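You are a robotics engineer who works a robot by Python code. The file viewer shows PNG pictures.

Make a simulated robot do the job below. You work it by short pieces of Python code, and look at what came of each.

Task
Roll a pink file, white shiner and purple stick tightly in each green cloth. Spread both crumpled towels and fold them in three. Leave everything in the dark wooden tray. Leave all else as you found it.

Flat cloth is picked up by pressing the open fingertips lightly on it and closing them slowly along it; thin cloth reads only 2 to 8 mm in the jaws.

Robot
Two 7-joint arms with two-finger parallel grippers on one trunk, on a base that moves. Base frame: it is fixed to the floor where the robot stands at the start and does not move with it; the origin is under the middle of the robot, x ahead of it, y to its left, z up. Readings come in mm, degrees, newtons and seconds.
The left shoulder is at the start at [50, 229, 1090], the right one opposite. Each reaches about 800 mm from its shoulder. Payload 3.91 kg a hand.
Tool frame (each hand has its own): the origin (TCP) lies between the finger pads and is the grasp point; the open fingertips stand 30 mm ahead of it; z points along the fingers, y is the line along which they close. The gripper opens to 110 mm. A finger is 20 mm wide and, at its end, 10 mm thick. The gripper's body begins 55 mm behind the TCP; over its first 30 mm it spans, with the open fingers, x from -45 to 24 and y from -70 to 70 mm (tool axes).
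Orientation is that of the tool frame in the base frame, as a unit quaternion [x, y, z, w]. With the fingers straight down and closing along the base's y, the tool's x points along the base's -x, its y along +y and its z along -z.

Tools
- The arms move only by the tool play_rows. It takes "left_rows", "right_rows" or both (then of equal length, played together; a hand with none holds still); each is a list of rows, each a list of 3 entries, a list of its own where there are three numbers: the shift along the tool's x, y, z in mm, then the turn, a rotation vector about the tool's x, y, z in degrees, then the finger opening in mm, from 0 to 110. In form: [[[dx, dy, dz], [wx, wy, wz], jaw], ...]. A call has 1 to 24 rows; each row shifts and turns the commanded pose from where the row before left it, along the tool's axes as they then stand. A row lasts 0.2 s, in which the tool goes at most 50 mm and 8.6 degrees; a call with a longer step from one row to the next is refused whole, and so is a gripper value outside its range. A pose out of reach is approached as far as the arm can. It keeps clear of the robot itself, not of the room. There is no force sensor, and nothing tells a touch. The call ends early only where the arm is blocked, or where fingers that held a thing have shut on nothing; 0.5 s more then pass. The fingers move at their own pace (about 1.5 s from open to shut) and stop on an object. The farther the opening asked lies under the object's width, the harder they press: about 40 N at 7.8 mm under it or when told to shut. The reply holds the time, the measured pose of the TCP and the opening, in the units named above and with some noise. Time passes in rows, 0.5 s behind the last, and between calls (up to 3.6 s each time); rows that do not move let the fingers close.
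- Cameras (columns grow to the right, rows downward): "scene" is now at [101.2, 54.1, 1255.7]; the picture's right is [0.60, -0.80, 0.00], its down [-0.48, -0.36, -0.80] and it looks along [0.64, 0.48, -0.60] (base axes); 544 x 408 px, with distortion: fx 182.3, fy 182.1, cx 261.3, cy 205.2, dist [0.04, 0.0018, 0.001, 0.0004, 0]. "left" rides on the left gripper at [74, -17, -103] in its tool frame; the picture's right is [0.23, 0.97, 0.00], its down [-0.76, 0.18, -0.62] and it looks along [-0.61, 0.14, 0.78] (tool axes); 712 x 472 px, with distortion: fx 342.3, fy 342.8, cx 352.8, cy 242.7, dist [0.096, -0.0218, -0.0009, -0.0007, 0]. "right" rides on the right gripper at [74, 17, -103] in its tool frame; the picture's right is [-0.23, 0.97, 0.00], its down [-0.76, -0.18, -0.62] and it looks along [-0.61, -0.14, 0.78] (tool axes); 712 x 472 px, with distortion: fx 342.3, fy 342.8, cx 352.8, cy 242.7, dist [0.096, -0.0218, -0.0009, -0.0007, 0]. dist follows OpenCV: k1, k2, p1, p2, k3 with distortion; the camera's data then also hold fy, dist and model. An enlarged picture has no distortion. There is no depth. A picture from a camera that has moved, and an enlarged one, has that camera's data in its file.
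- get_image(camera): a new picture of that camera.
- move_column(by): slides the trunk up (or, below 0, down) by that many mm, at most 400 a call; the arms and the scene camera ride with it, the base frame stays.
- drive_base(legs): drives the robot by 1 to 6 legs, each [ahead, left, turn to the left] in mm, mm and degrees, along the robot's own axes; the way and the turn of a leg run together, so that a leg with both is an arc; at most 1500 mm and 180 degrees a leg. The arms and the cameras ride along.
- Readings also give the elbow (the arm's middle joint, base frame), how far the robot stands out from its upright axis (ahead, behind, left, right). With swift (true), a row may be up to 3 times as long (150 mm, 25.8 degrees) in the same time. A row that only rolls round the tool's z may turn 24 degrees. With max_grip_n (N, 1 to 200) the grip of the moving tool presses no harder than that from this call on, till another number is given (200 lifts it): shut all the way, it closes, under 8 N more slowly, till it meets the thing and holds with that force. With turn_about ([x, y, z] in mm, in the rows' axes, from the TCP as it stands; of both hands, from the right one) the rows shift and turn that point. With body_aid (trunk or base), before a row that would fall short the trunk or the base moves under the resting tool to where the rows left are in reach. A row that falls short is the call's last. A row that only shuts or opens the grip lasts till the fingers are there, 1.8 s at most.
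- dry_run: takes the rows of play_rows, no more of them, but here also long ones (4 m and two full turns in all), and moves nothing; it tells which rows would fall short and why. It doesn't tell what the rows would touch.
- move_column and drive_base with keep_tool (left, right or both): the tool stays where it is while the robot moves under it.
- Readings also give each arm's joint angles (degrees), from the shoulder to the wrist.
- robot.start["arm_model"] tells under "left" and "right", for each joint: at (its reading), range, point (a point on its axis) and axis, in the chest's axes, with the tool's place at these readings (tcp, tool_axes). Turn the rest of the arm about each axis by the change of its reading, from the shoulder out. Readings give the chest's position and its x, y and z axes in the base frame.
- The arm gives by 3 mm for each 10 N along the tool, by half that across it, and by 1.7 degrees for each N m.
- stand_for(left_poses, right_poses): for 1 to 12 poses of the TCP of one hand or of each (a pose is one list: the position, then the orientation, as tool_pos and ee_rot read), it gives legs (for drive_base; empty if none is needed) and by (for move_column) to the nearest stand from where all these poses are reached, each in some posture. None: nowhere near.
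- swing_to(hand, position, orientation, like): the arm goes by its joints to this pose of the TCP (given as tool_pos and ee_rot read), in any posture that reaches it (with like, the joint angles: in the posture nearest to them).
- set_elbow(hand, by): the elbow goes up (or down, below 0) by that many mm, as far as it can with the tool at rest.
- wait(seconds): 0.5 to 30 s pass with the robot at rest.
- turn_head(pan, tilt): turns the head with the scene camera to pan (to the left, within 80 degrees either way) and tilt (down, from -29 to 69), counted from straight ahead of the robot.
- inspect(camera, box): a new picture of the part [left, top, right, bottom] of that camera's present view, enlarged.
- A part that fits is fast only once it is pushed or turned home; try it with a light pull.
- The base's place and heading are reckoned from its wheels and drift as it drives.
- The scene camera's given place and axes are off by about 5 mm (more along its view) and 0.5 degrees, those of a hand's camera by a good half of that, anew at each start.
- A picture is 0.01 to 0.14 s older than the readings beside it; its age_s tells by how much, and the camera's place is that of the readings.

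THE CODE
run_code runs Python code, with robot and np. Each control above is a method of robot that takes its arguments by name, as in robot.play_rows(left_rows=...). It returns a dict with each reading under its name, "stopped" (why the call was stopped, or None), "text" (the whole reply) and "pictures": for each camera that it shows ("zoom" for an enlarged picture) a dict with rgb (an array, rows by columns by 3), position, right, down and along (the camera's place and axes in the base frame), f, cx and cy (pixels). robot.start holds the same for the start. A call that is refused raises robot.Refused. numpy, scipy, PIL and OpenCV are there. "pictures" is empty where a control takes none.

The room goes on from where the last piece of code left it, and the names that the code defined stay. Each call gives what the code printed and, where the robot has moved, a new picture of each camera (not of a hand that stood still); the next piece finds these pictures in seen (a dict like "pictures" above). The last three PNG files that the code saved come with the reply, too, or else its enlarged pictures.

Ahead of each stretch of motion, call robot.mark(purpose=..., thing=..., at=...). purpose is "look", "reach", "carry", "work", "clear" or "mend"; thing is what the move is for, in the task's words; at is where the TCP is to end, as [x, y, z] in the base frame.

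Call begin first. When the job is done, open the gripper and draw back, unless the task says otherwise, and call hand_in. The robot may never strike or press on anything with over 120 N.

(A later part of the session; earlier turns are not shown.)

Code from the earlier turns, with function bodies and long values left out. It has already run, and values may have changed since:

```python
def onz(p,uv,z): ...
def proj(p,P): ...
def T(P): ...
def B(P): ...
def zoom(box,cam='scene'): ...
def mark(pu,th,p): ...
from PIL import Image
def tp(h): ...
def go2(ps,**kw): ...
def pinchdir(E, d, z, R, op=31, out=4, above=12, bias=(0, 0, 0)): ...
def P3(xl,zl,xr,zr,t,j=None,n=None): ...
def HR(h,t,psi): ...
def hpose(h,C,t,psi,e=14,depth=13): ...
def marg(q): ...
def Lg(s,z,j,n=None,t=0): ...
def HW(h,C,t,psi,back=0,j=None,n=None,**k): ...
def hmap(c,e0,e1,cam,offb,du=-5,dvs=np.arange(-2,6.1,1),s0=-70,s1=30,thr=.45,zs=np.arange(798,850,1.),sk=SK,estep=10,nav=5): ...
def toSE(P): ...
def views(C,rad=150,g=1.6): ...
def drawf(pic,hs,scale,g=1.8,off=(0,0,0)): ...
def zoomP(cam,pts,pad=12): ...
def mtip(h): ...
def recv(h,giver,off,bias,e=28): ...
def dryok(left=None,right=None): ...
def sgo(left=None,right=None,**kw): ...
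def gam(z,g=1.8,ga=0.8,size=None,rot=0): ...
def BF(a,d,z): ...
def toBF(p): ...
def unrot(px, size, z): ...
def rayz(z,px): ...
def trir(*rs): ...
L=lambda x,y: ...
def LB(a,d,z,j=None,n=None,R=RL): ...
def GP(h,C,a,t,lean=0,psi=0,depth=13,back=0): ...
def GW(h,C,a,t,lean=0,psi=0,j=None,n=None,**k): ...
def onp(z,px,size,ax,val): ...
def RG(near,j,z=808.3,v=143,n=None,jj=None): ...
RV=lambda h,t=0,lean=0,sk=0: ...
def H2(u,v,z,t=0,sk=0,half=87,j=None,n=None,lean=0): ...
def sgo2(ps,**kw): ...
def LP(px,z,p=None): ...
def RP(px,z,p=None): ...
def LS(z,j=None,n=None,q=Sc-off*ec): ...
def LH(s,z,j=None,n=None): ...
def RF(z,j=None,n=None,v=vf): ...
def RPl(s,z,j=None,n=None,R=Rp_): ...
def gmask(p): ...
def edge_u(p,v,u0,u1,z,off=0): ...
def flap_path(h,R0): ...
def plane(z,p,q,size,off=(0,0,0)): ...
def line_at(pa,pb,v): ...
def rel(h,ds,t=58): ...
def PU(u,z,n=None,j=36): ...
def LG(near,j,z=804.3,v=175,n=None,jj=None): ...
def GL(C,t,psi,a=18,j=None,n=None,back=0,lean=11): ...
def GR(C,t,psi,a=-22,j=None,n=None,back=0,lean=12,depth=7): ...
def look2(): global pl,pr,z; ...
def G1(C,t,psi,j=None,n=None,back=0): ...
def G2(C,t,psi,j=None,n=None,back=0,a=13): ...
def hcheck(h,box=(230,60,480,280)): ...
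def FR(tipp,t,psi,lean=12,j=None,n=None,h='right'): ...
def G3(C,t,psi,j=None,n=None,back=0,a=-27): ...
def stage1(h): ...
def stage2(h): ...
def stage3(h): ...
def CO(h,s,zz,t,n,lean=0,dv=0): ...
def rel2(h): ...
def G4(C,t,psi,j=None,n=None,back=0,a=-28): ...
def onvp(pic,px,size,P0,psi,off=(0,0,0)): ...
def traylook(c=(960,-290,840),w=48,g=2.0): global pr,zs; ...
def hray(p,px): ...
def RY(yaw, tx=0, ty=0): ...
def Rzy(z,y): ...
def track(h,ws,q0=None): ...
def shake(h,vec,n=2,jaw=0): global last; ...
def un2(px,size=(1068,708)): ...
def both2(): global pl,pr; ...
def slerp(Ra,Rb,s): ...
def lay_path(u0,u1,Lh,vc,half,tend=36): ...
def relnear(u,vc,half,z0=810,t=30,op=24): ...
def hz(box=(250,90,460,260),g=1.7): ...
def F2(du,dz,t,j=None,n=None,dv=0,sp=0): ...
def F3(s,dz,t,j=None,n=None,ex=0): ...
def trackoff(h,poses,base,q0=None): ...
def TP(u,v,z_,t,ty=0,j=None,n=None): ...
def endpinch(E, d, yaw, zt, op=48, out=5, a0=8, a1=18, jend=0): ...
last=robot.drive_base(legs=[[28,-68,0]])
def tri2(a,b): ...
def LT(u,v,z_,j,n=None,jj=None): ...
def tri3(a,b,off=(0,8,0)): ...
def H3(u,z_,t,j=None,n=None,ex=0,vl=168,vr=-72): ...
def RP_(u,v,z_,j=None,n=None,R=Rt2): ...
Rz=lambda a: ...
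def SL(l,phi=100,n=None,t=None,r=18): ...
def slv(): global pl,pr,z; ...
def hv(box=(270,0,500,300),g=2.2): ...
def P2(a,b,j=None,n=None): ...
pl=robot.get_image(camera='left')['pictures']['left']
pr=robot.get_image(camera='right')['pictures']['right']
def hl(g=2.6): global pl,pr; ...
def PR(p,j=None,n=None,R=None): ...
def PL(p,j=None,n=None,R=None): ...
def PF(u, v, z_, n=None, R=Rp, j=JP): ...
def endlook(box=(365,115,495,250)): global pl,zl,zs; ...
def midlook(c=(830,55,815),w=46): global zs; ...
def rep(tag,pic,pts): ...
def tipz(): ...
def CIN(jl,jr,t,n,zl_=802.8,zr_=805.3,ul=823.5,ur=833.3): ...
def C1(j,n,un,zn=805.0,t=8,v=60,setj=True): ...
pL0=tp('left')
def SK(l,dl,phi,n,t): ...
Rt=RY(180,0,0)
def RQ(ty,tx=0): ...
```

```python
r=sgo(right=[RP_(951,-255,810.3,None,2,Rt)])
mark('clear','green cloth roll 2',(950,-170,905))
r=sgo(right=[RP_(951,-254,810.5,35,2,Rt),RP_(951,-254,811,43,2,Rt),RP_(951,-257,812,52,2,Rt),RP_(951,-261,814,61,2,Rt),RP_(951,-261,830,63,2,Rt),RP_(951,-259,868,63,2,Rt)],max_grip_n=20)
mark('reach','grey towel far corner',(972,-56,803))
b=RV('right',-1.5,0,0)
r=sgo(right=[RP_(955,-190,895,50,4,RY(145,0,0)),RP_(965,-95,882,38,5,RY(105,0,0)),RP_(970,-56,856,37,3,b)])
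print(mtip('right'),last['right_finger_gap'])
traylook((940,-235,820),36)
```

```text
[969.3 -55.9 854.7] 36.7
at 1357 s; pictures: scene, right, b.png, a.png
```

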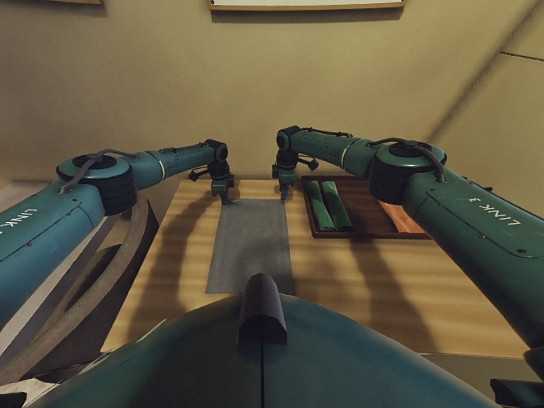

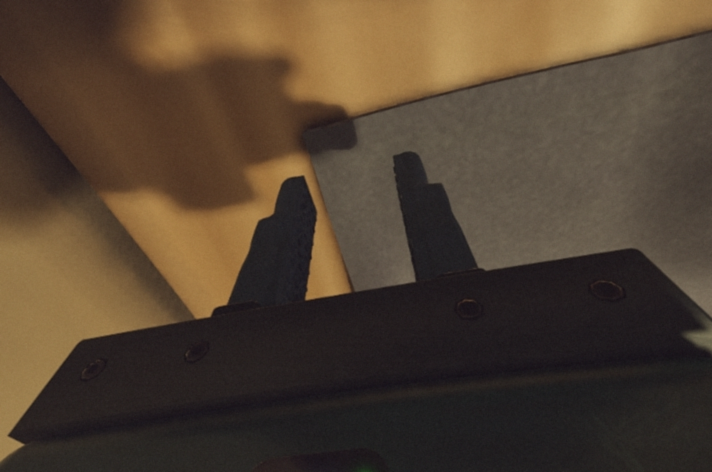

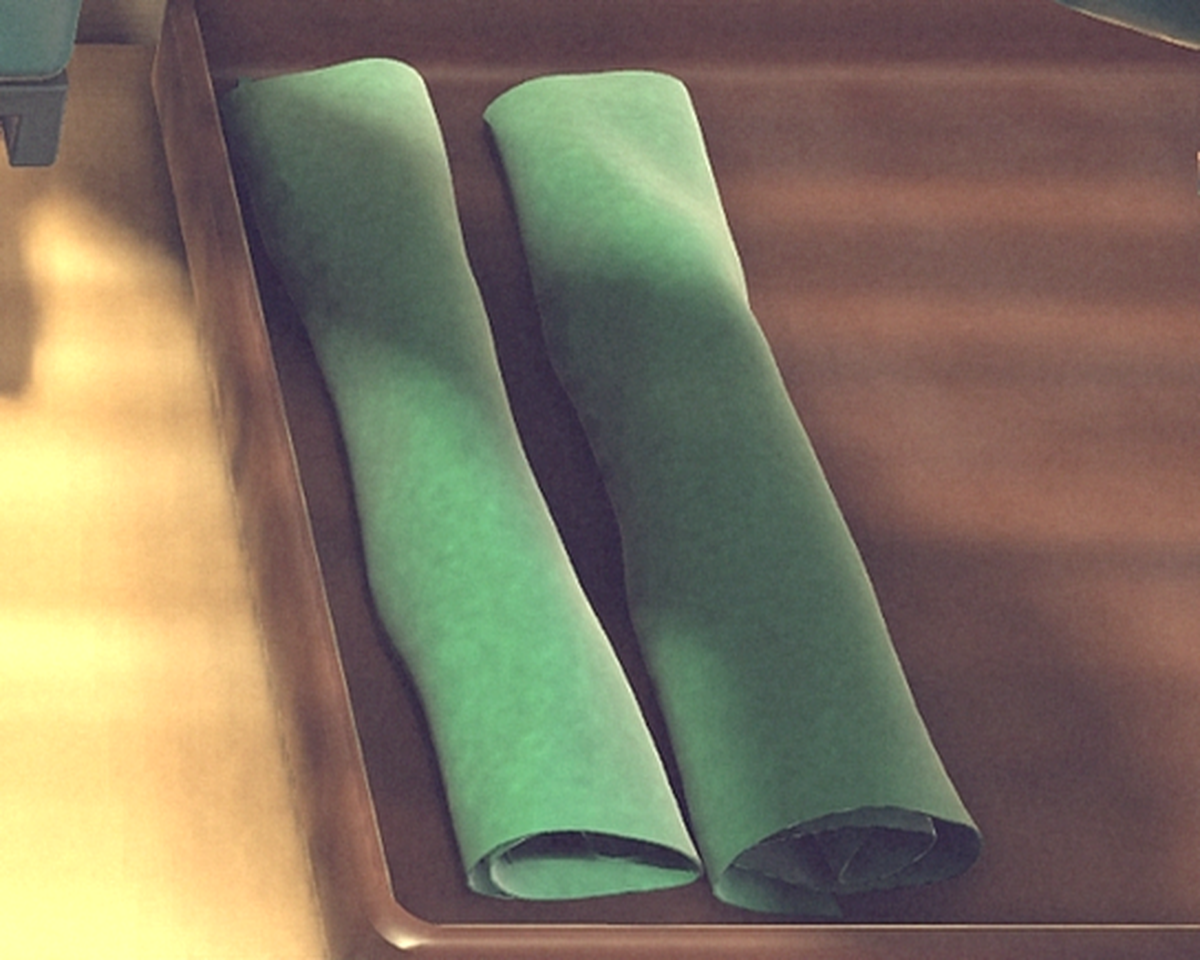

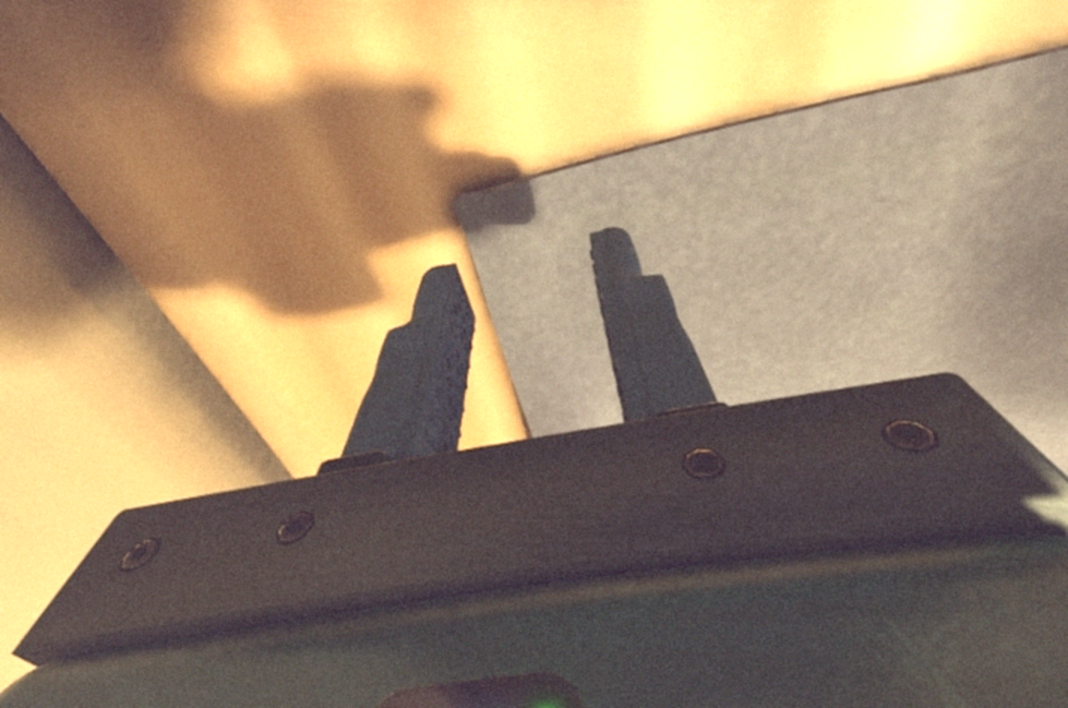

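```python
CR=T(onz(pr,(303,130),807));print(CR)
wr=pinchdir((CR[0]+0.5,CR[1]+14),(1,0),802.2,b,op=35,above=14)
r=sgo(right=wr,max_grip_n=15)
print(mtip('left'),mtip('right'),last['left_finger_gap'],last['right_finger_gap'],pL0)
pR0=tp('right');hv()
ps=robot.get_image(camera='scene')['pictures']['scene'];q=proj(ps,[B((770,55,805))])[0];w=64
zs=zoom([q[0]-w,q[1]-w*.85,q[0]+w,q[1]+w*.85]);gam(zs,1.5,0.85,size=(1200,1020)).save('b.png')
```

```text
[991.6 -69.5 807. ]
[970.5 161.2 814.1] [963.7 -54.8 804.5] 4.7 4.4 [974.2 160.3 798.6]
at 1360 s; pictures: scene, right, a.png, b.png
```

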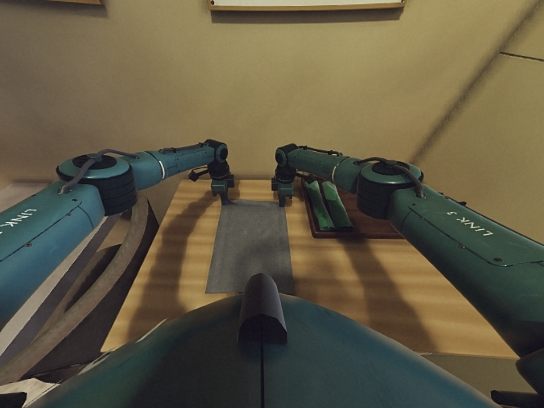

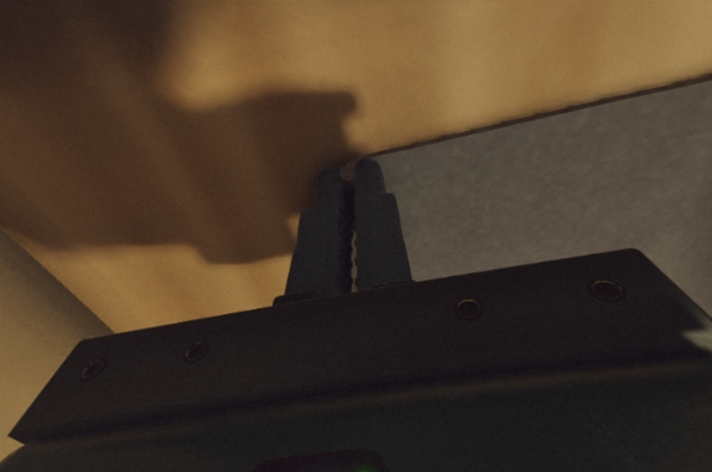

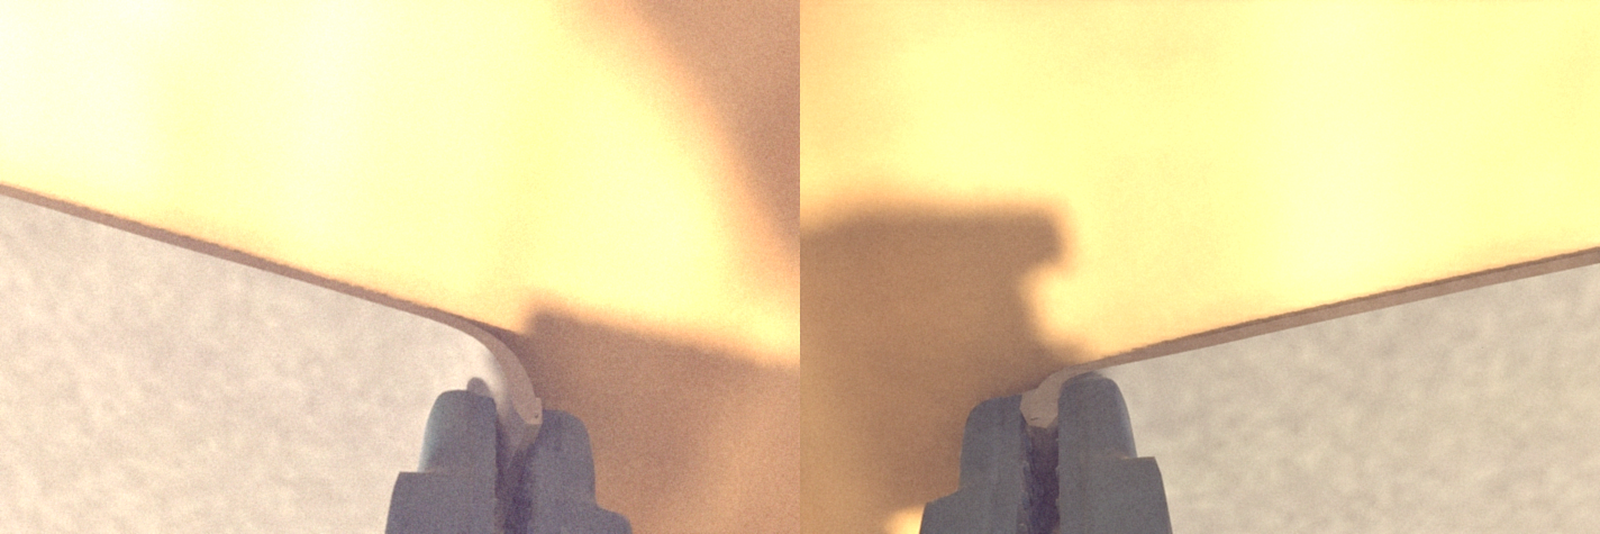

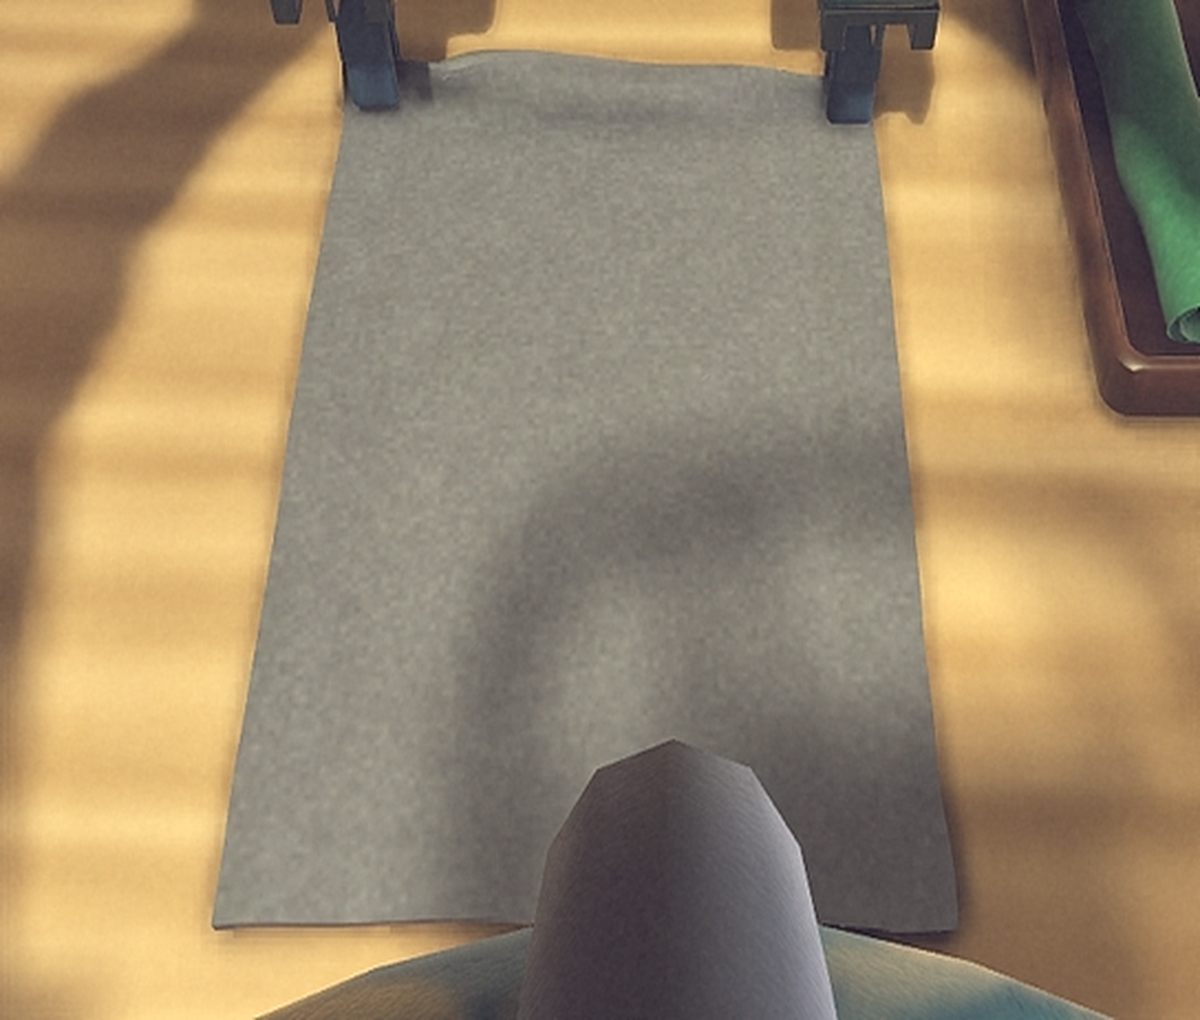

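```python
for px in[(215,925),(957,927),(280,490),(910,490),(343,130),(875,135)]: print(px,onp(zs,px,(1200,1020),2,805))
mark('work','grey towel',pR0+[-156,2,14])
r=sgo2([F2(-4,15,0,0,2),F2(-22,42,6,0,2),F2(-62,68,15,0,2,dv=1),F2(-112,62,26,0,2,dv=1.5),F2(-145,32,35,0,2,dv=2),F2(-156,16,38,0,2,dv=2)])
print(mtip('left'),mtip('right'),last['left_finger_gap'],last['right_finger_gap']);hl(2.0)
ps=robot.get_image(camera='scene')['pictures']['scene'];q=proj(ps,[B((770,55,805))])[0];w=64
zs=zoom([q[0]-w,q[1]-w*.85,q[0]+w,q[1]+w*.85]);gam(zs,1.5,0.85,size=(1200,1020)).save('b.png')
```

```text
(215, 925) [641.4 181.8 805. ]
(957, 927) [636.8 -63.4 805. ]
(280, 490) [784.4 182.8 805. ]
(910, 490) [780.3 -64.9 805. ]
(343, 130) [951.5 179.8 805. ]
(875, 135) [944.7 -68.2 805. ]
[815.4 162.1 814.1] [806.9 -53.9 817. ] 4.7 4.7
at 1363 s; pictures: scene, right, left, a.png, b.png
```

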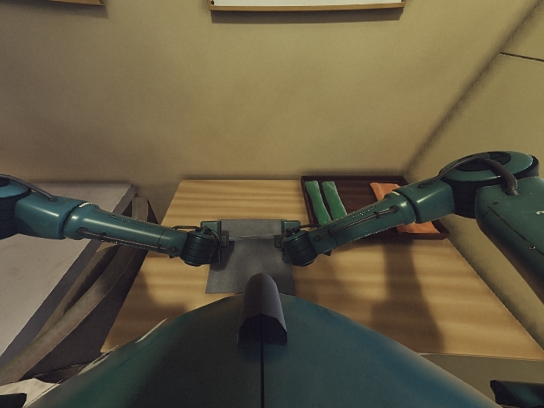

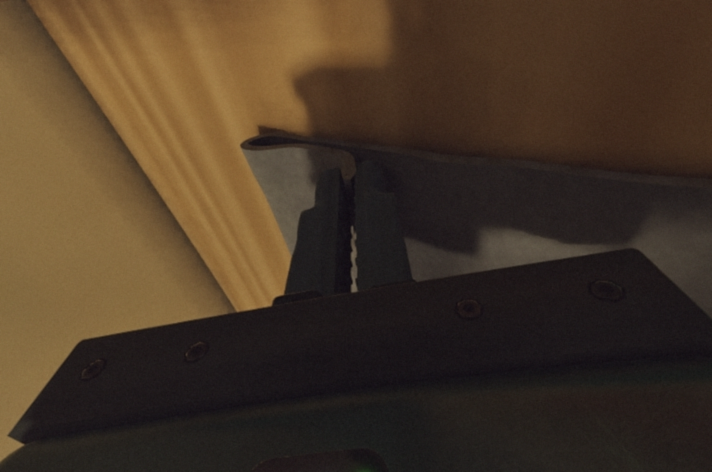

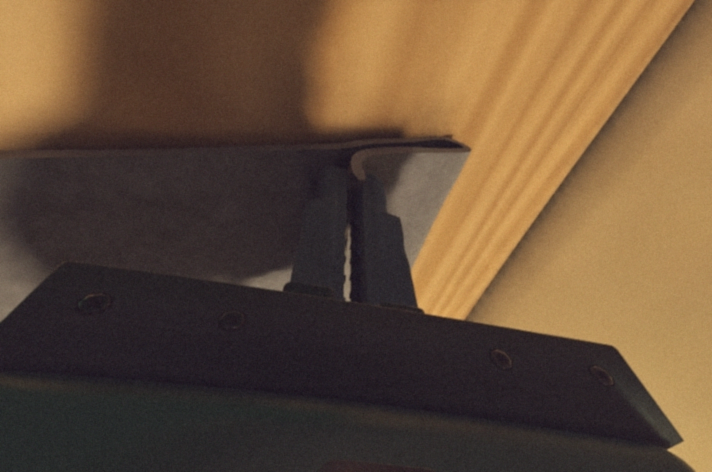

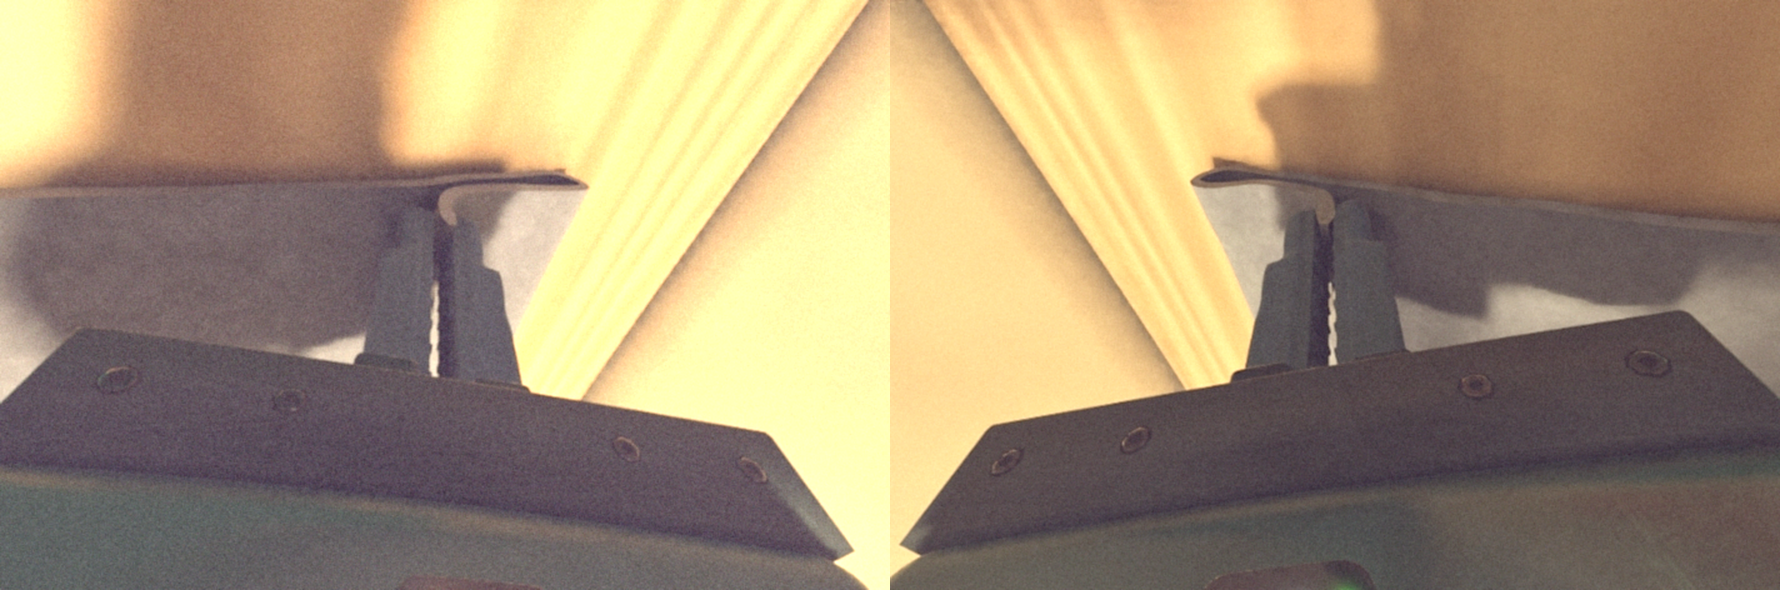

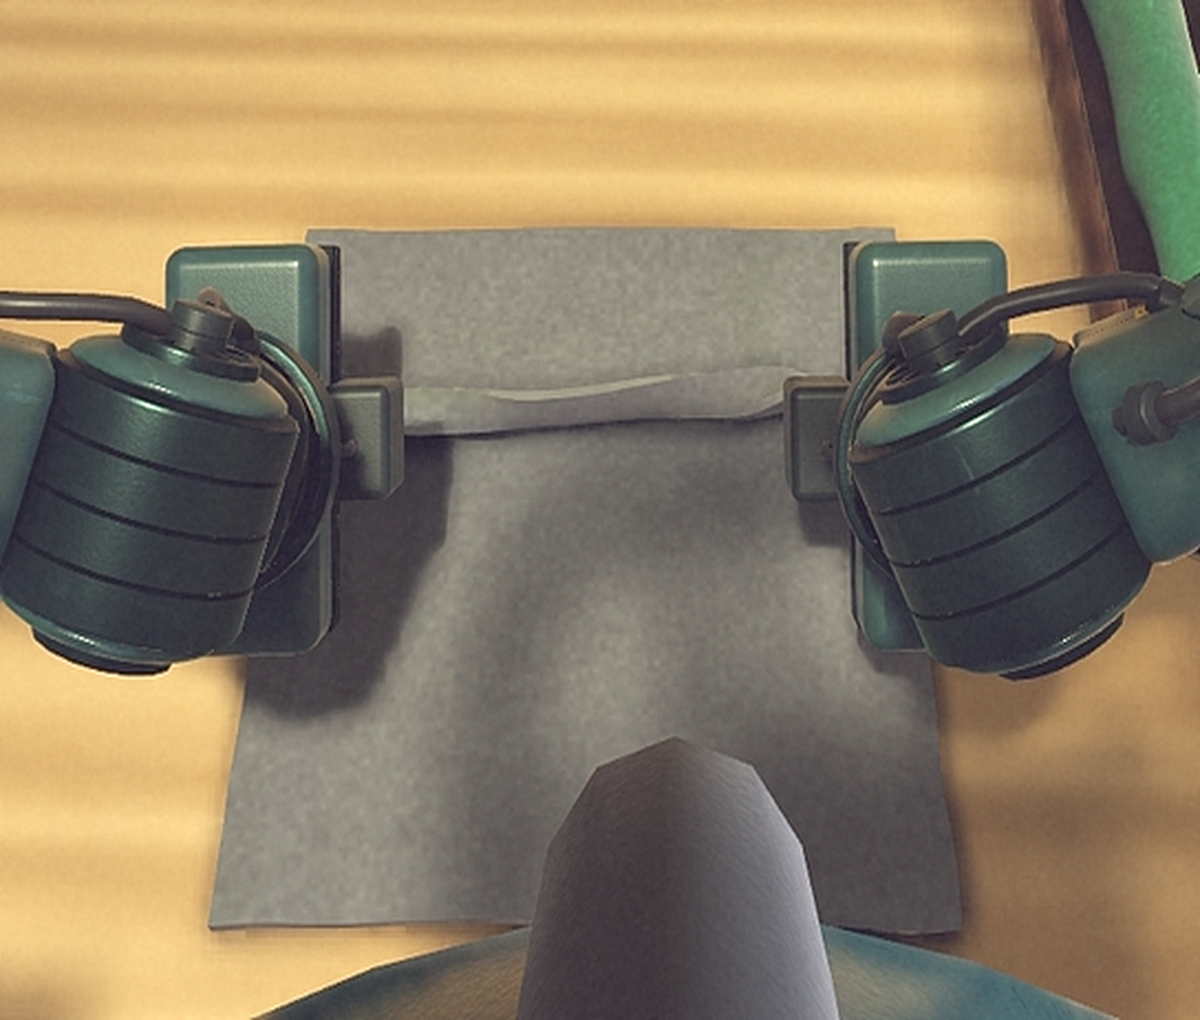

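```python
for px in[(308,233),(600,230),(893,231)]: print(px,onp(zs,px,(1200,1020),2,813))
print(T(onz(pl,(470,149),808)),T(onz(pr,(241,146),812)))
zl=zoom([310,120,480,230],'left');zr=zoom([230,120,400,230],'right')
Image.fromarray(np.hstack([np.array(gam(p,3.0,0.75,size=(850,550))) for p in(zl,zr)])).save('a.png')
```

```text
(308, 233) [888.5 184.4 813. ]
(600, 230) [887.9  58.5 813. ]
(893, 231) [885.3 -67.9 813. ]
[905.5 171.8 808. ] [888.9 -64.1 812. ]
at 1363 s; pictures: a.png
```

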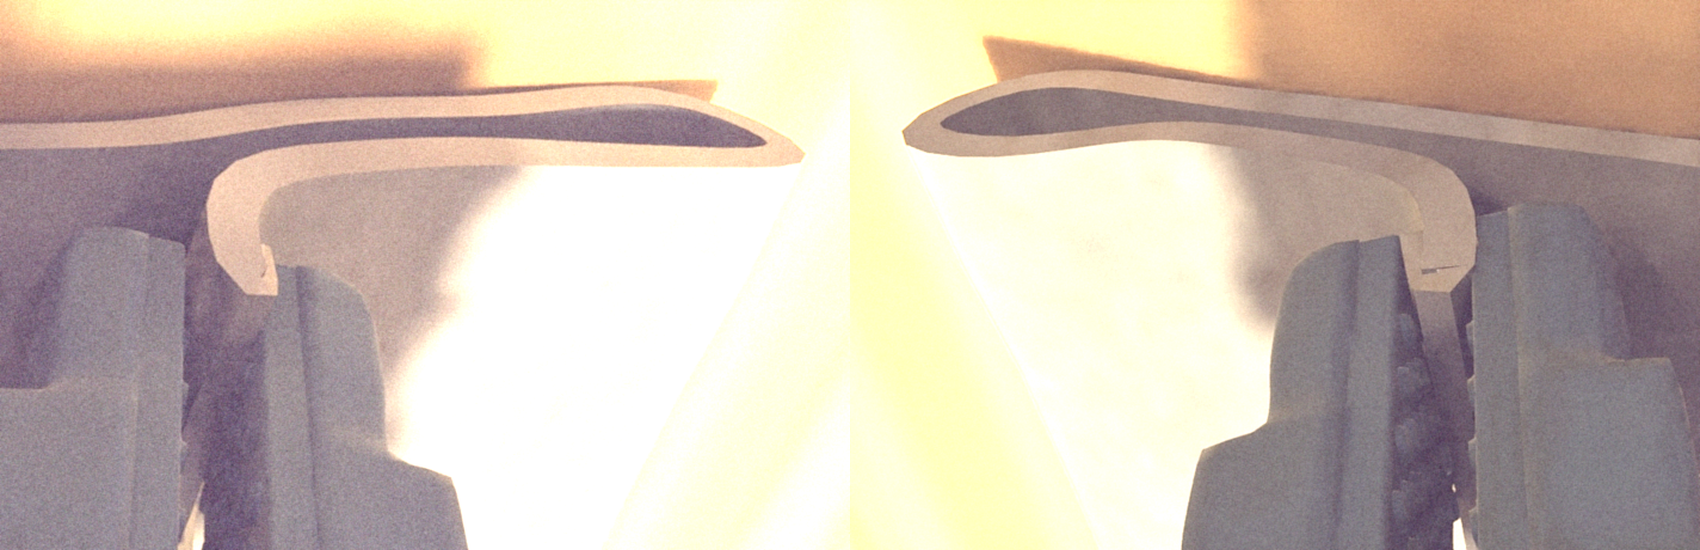

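```python
r=sgo2([F2(-166,16,38,0,2,dv=2)])
mark('clear','grey towel',pR0+[-200,2,62])
r=sgo2([F2(-168,19,38,14,1,dv=2),F2(-172,24,37,27,2,dv=2),F2(-179,29,34,31,2,dv=2),F2(-205,62,24,36,2,dv=3)])
mark('reach','grey towel near corners',(650,-50,803))
a=RV('left',3,0,0);b=RV('right',3,0,0)
r=sgo2([(PL((705,166,866),37,3,RV('left',10,0)),PR((695,-51,869),37,3,RV('right',10,0))),(PL((662,167,850),37,2,a),PR((650,-50,853),37,2,b))])
hl(2.0)
ps=robot.get_image(camera='scene')['pictures']['scene'];q=proj(ps,[B((790,55,805))])[0];w=56
zs=zoom([q[0]-w,q[1]-w*.6,q[0]+w,q[1]+w*.6]);gam(zs,1.5,0.85,size=(1300,780)).save('b.png')
```

```text
at 1367 s; pictures: scene, right, left, a.png, b.png
```

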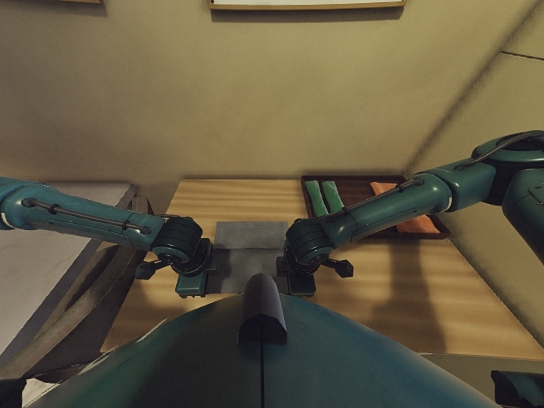

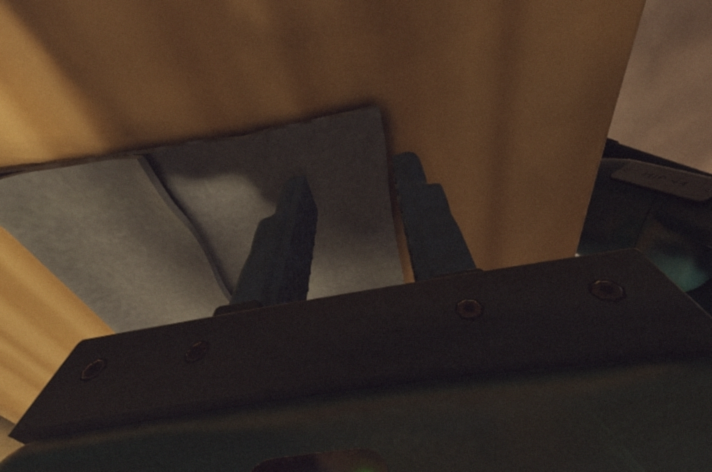

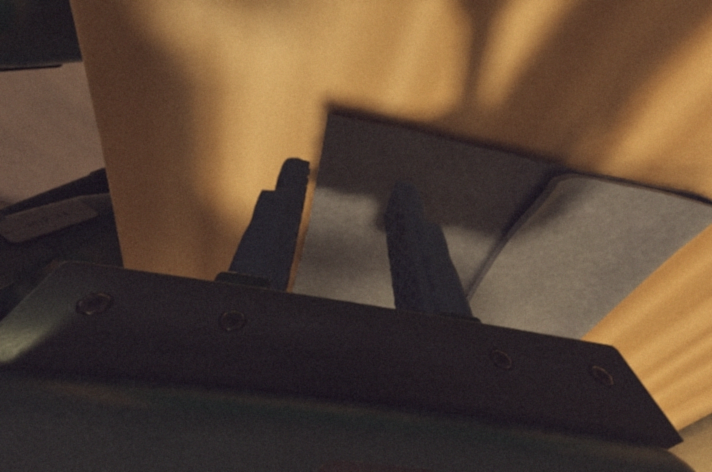

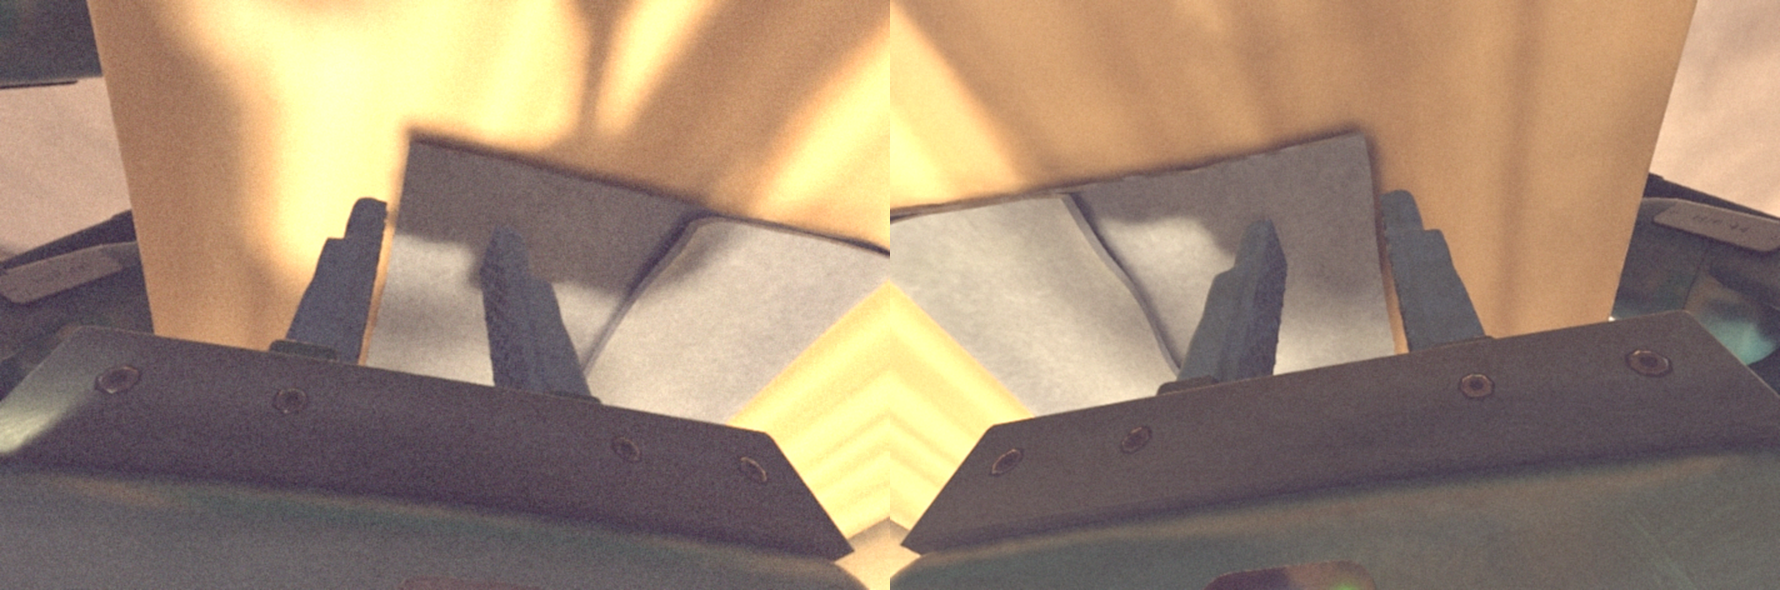

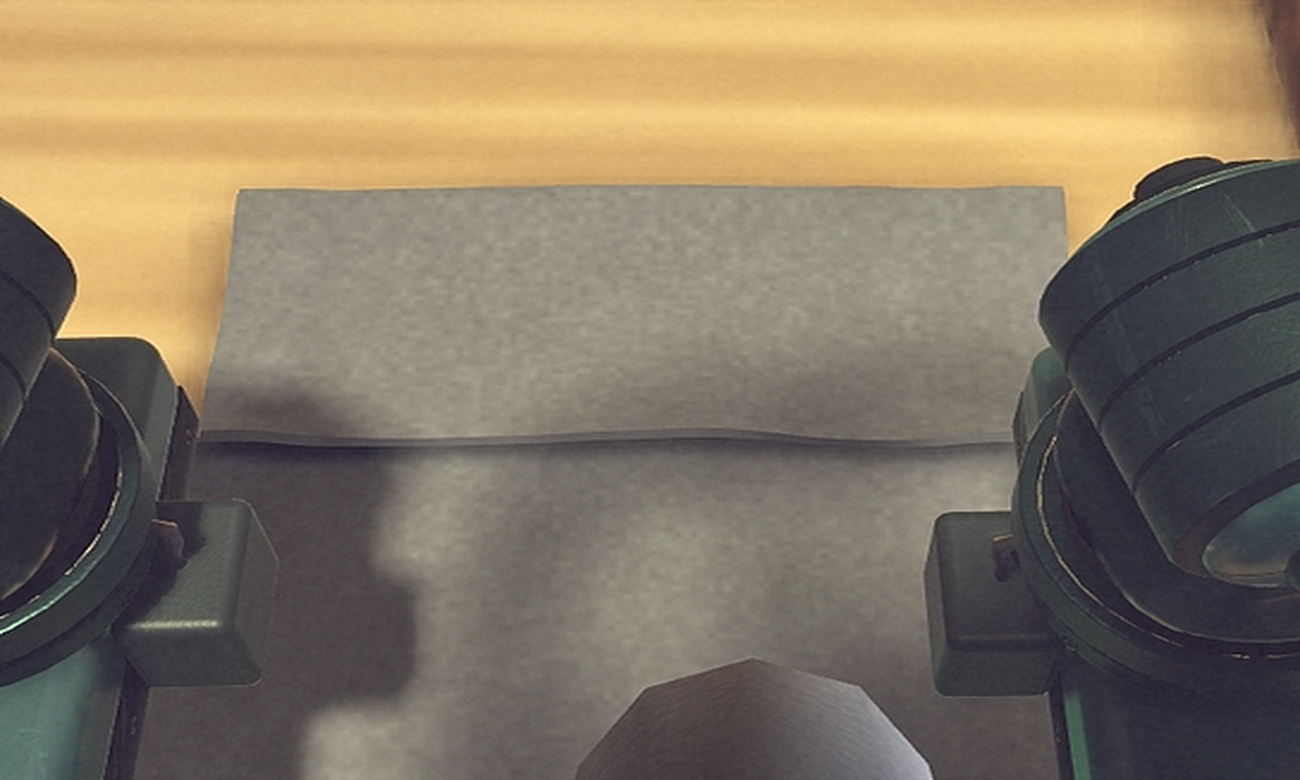

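```python
CL=T(onz(pl,(330,113),803));CR=T(onz(pr,(380,108),807));print(CL,CR,T(onz(pl,(555,180),808)),T(onz(pr,(143,157),812)))
for px,zz in[((240,190),813),((1063,187),813),((205,435),809),((1010,443),809),((620,437),809)]: print(px,onp(zs,px,(1300,780),2,zz))
wl=pinchdir((CL[0],CL[1]-14),(-1,0),798.6,a,op=35,above=14);wr=pinchdir((CR[0],CR[1]+14),(-1,0),802.2,b,op=35,above=14)
r=sgo(left=wl,right=wr,max_grip_n=15)
print(mtip('left'),mtip('right'),last['left_finger_gap'],last['right_finger_gap'])
pL0=tp('left');pR0=tp('right');hv()
```

```text
[647.5 181.1 803. ] [633.1 -66.4 807. ] [780.1 172.  808. ] [762.2 -67.8 812. ]
(240, 190) [876.7 184.7 813. ]
(1063, 187) [873.9 -69.3 813. ]
(205, 435) [773.4 180.  809. ]
(1010, 443) [766.6 -42.9 809. ]
(620, 437) [770.7  64.9 809. ]
[674.2 165.6 801.6] [661.8 -51.4 804.3] 3.4 4.4
at 1370 s; pictures: scene, right, left, a.png
```

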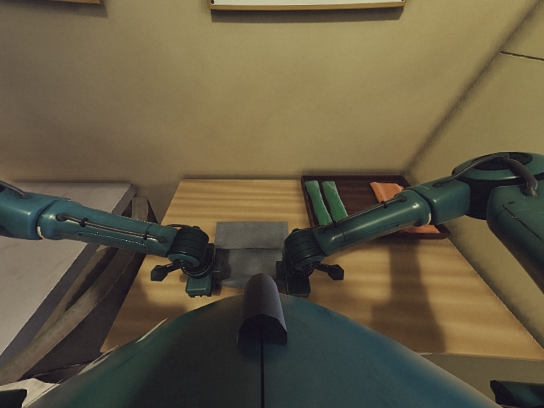

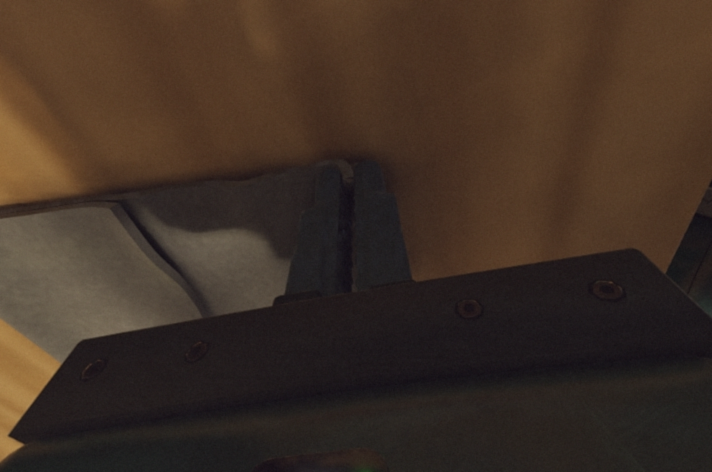

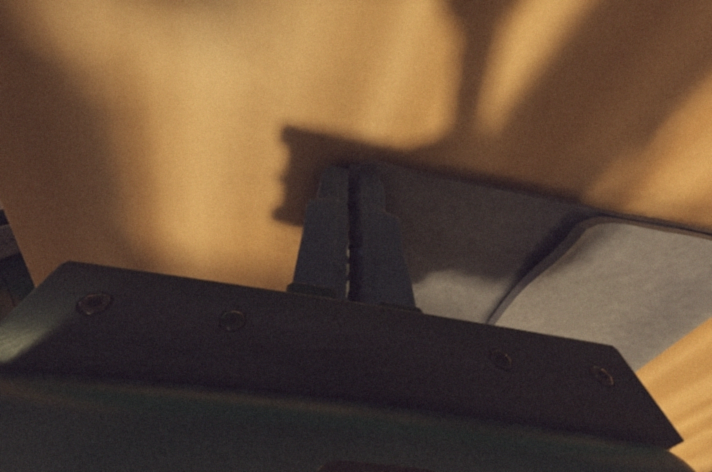

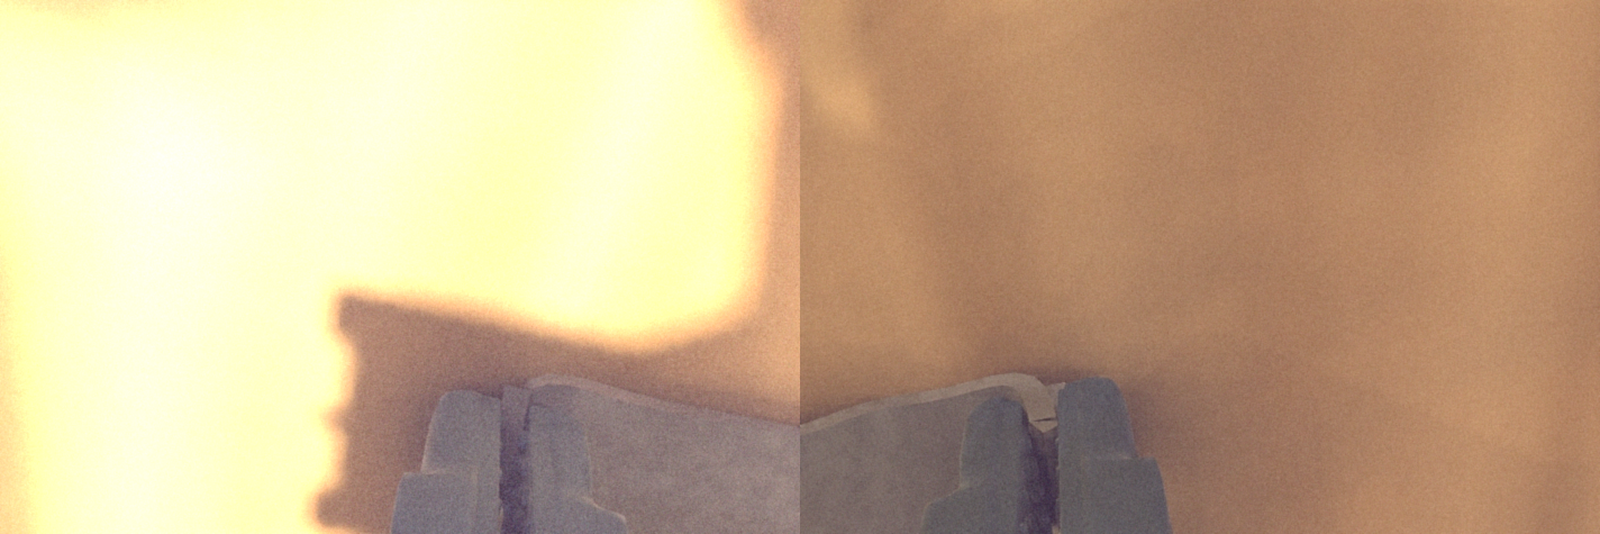

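```python
dL=np.array([883-28-pL0[0],165-pL0[1],0]);dR=np.array([869.5-28-pR0[0],-54.5-pR0[1],0]);print(dL,dR)
mark('work','grey towel',pR0+dR+[0,0,25])
r=sgo2([F3(.02,14,0,0,2),F3(.13,48,-5,0,2),F3(.40,82,-13,0,2),F3(.72,76,-22,0,2),F3(.93,45,-29,0,2),F3(1,25,-32,0,2)])
print(mtip('left'),mtip('right'),last['left_finger_gap'],last['right_finger_gap']);hl(2.0)
ps=robot.get_image(camera='scene')['pictures']['scene'];q=proj(ps,[B((815,55,815))])[0];w=50
zs=zoom([q[0]-w,q[1]-w*.6,q[0]+w,q[1]+w*.6]);gam(zs,1.5,0.85,size=(1300,780)).save('b.png')
```

```text
[179.4  -2.1   0. ] [180.3  -2.1   0. ]
[851.9 165.  824. ] [840.5 -54.1 825.6] 3.1 4.4
at 1373 s; pictures: scene, right, left, a.png, b.png
```

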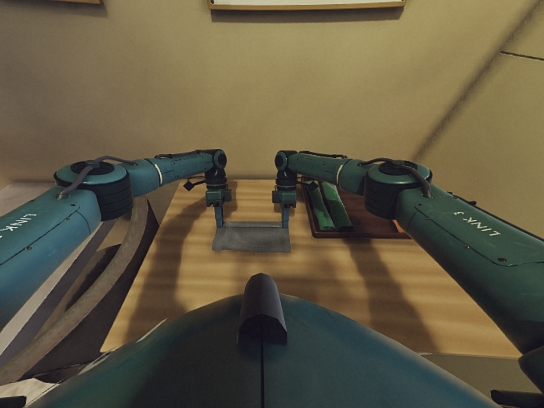

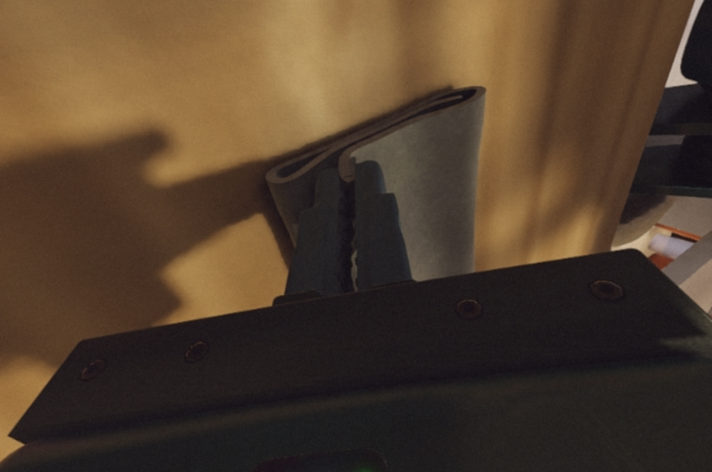

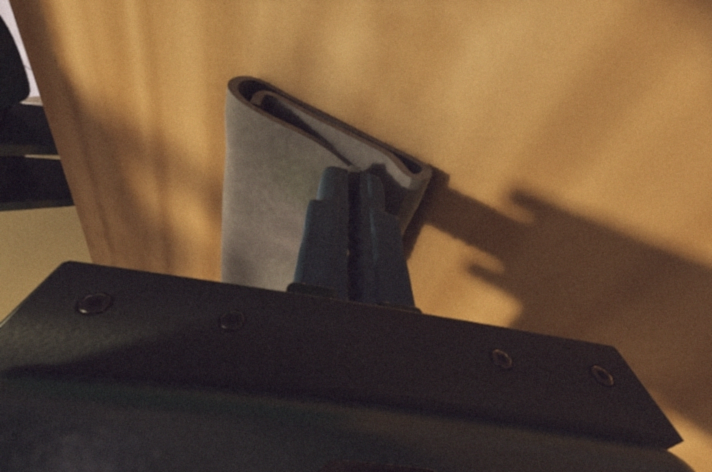

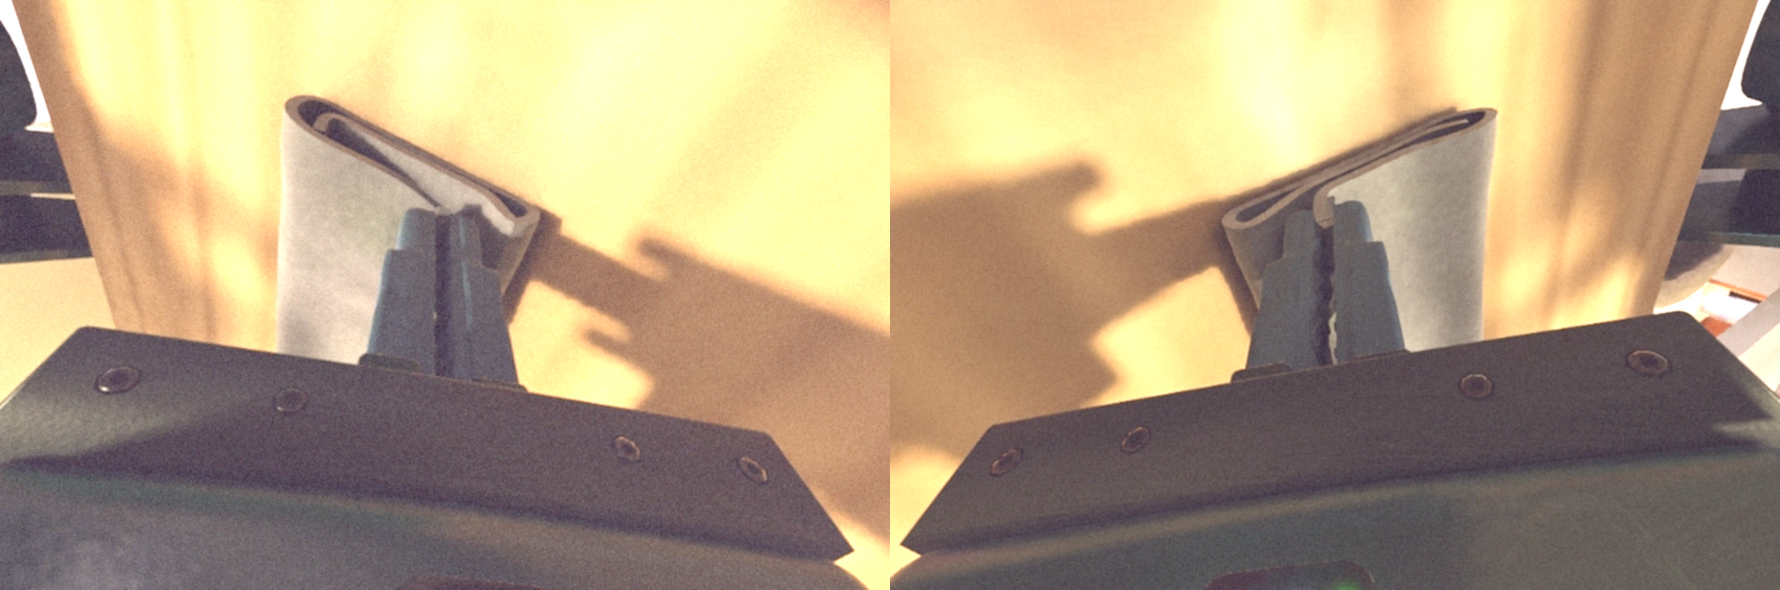

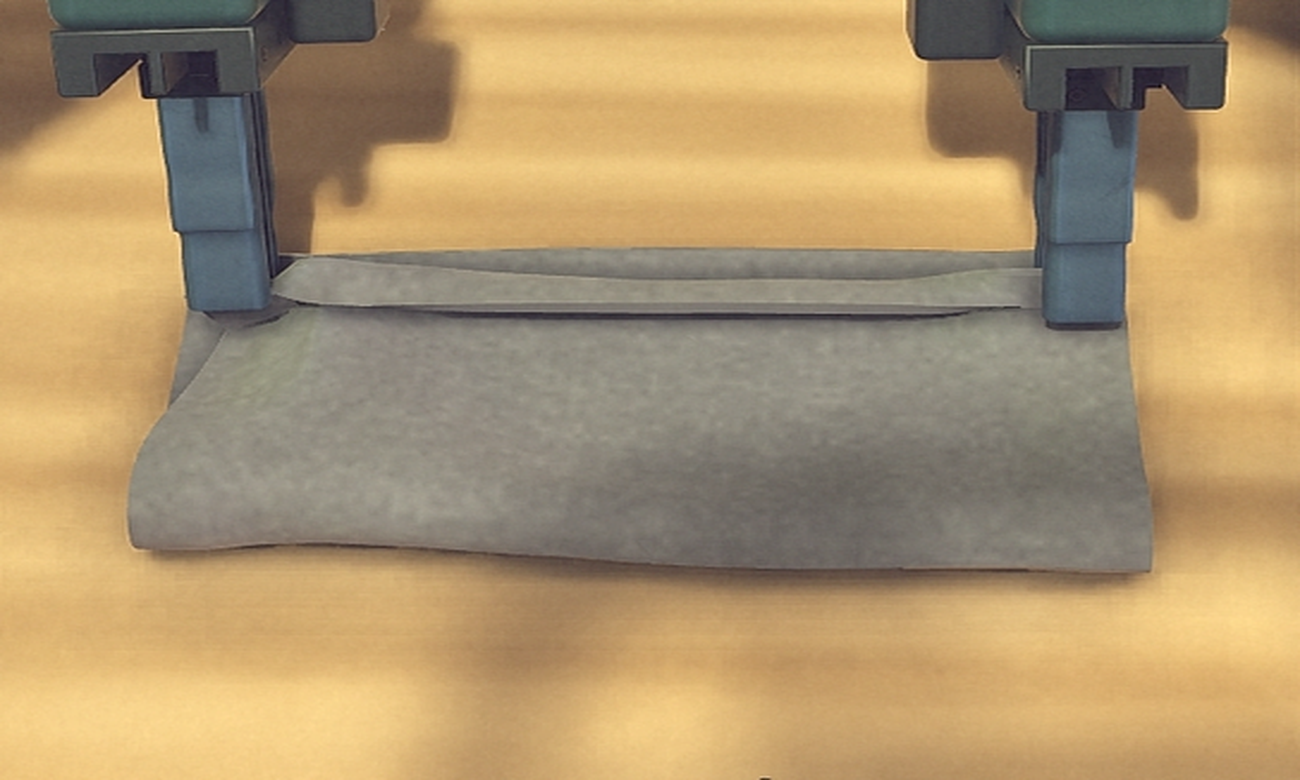

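```python
dL=dL+[0,3,0]
mark('clear','grey towel',pR0+dR+[20,0,62])
r=sgo2([F3(1,25,-32,0,1),F3(1,27,-29,13,1,0),F3(1,30,-25,28,2,1),F3(1,33,-21,30,2,8),F3(1,62,-10,34,2,20)])
hl(2.0)
ps=robot.get_image(camera='scene')['pictures']['scene'];q=proj(ps,[B((815,55,815))])[0];w=50
zs=zoom([q[0]-w,q[1]-w*.6,q[0]+w,q[1]+w*.6]);gam(zs,1.5,0.85,size=(1300,780)).save('b.png')
```

```text
at 1376 s; pictures: scene, right, left, a.png, b.png
```

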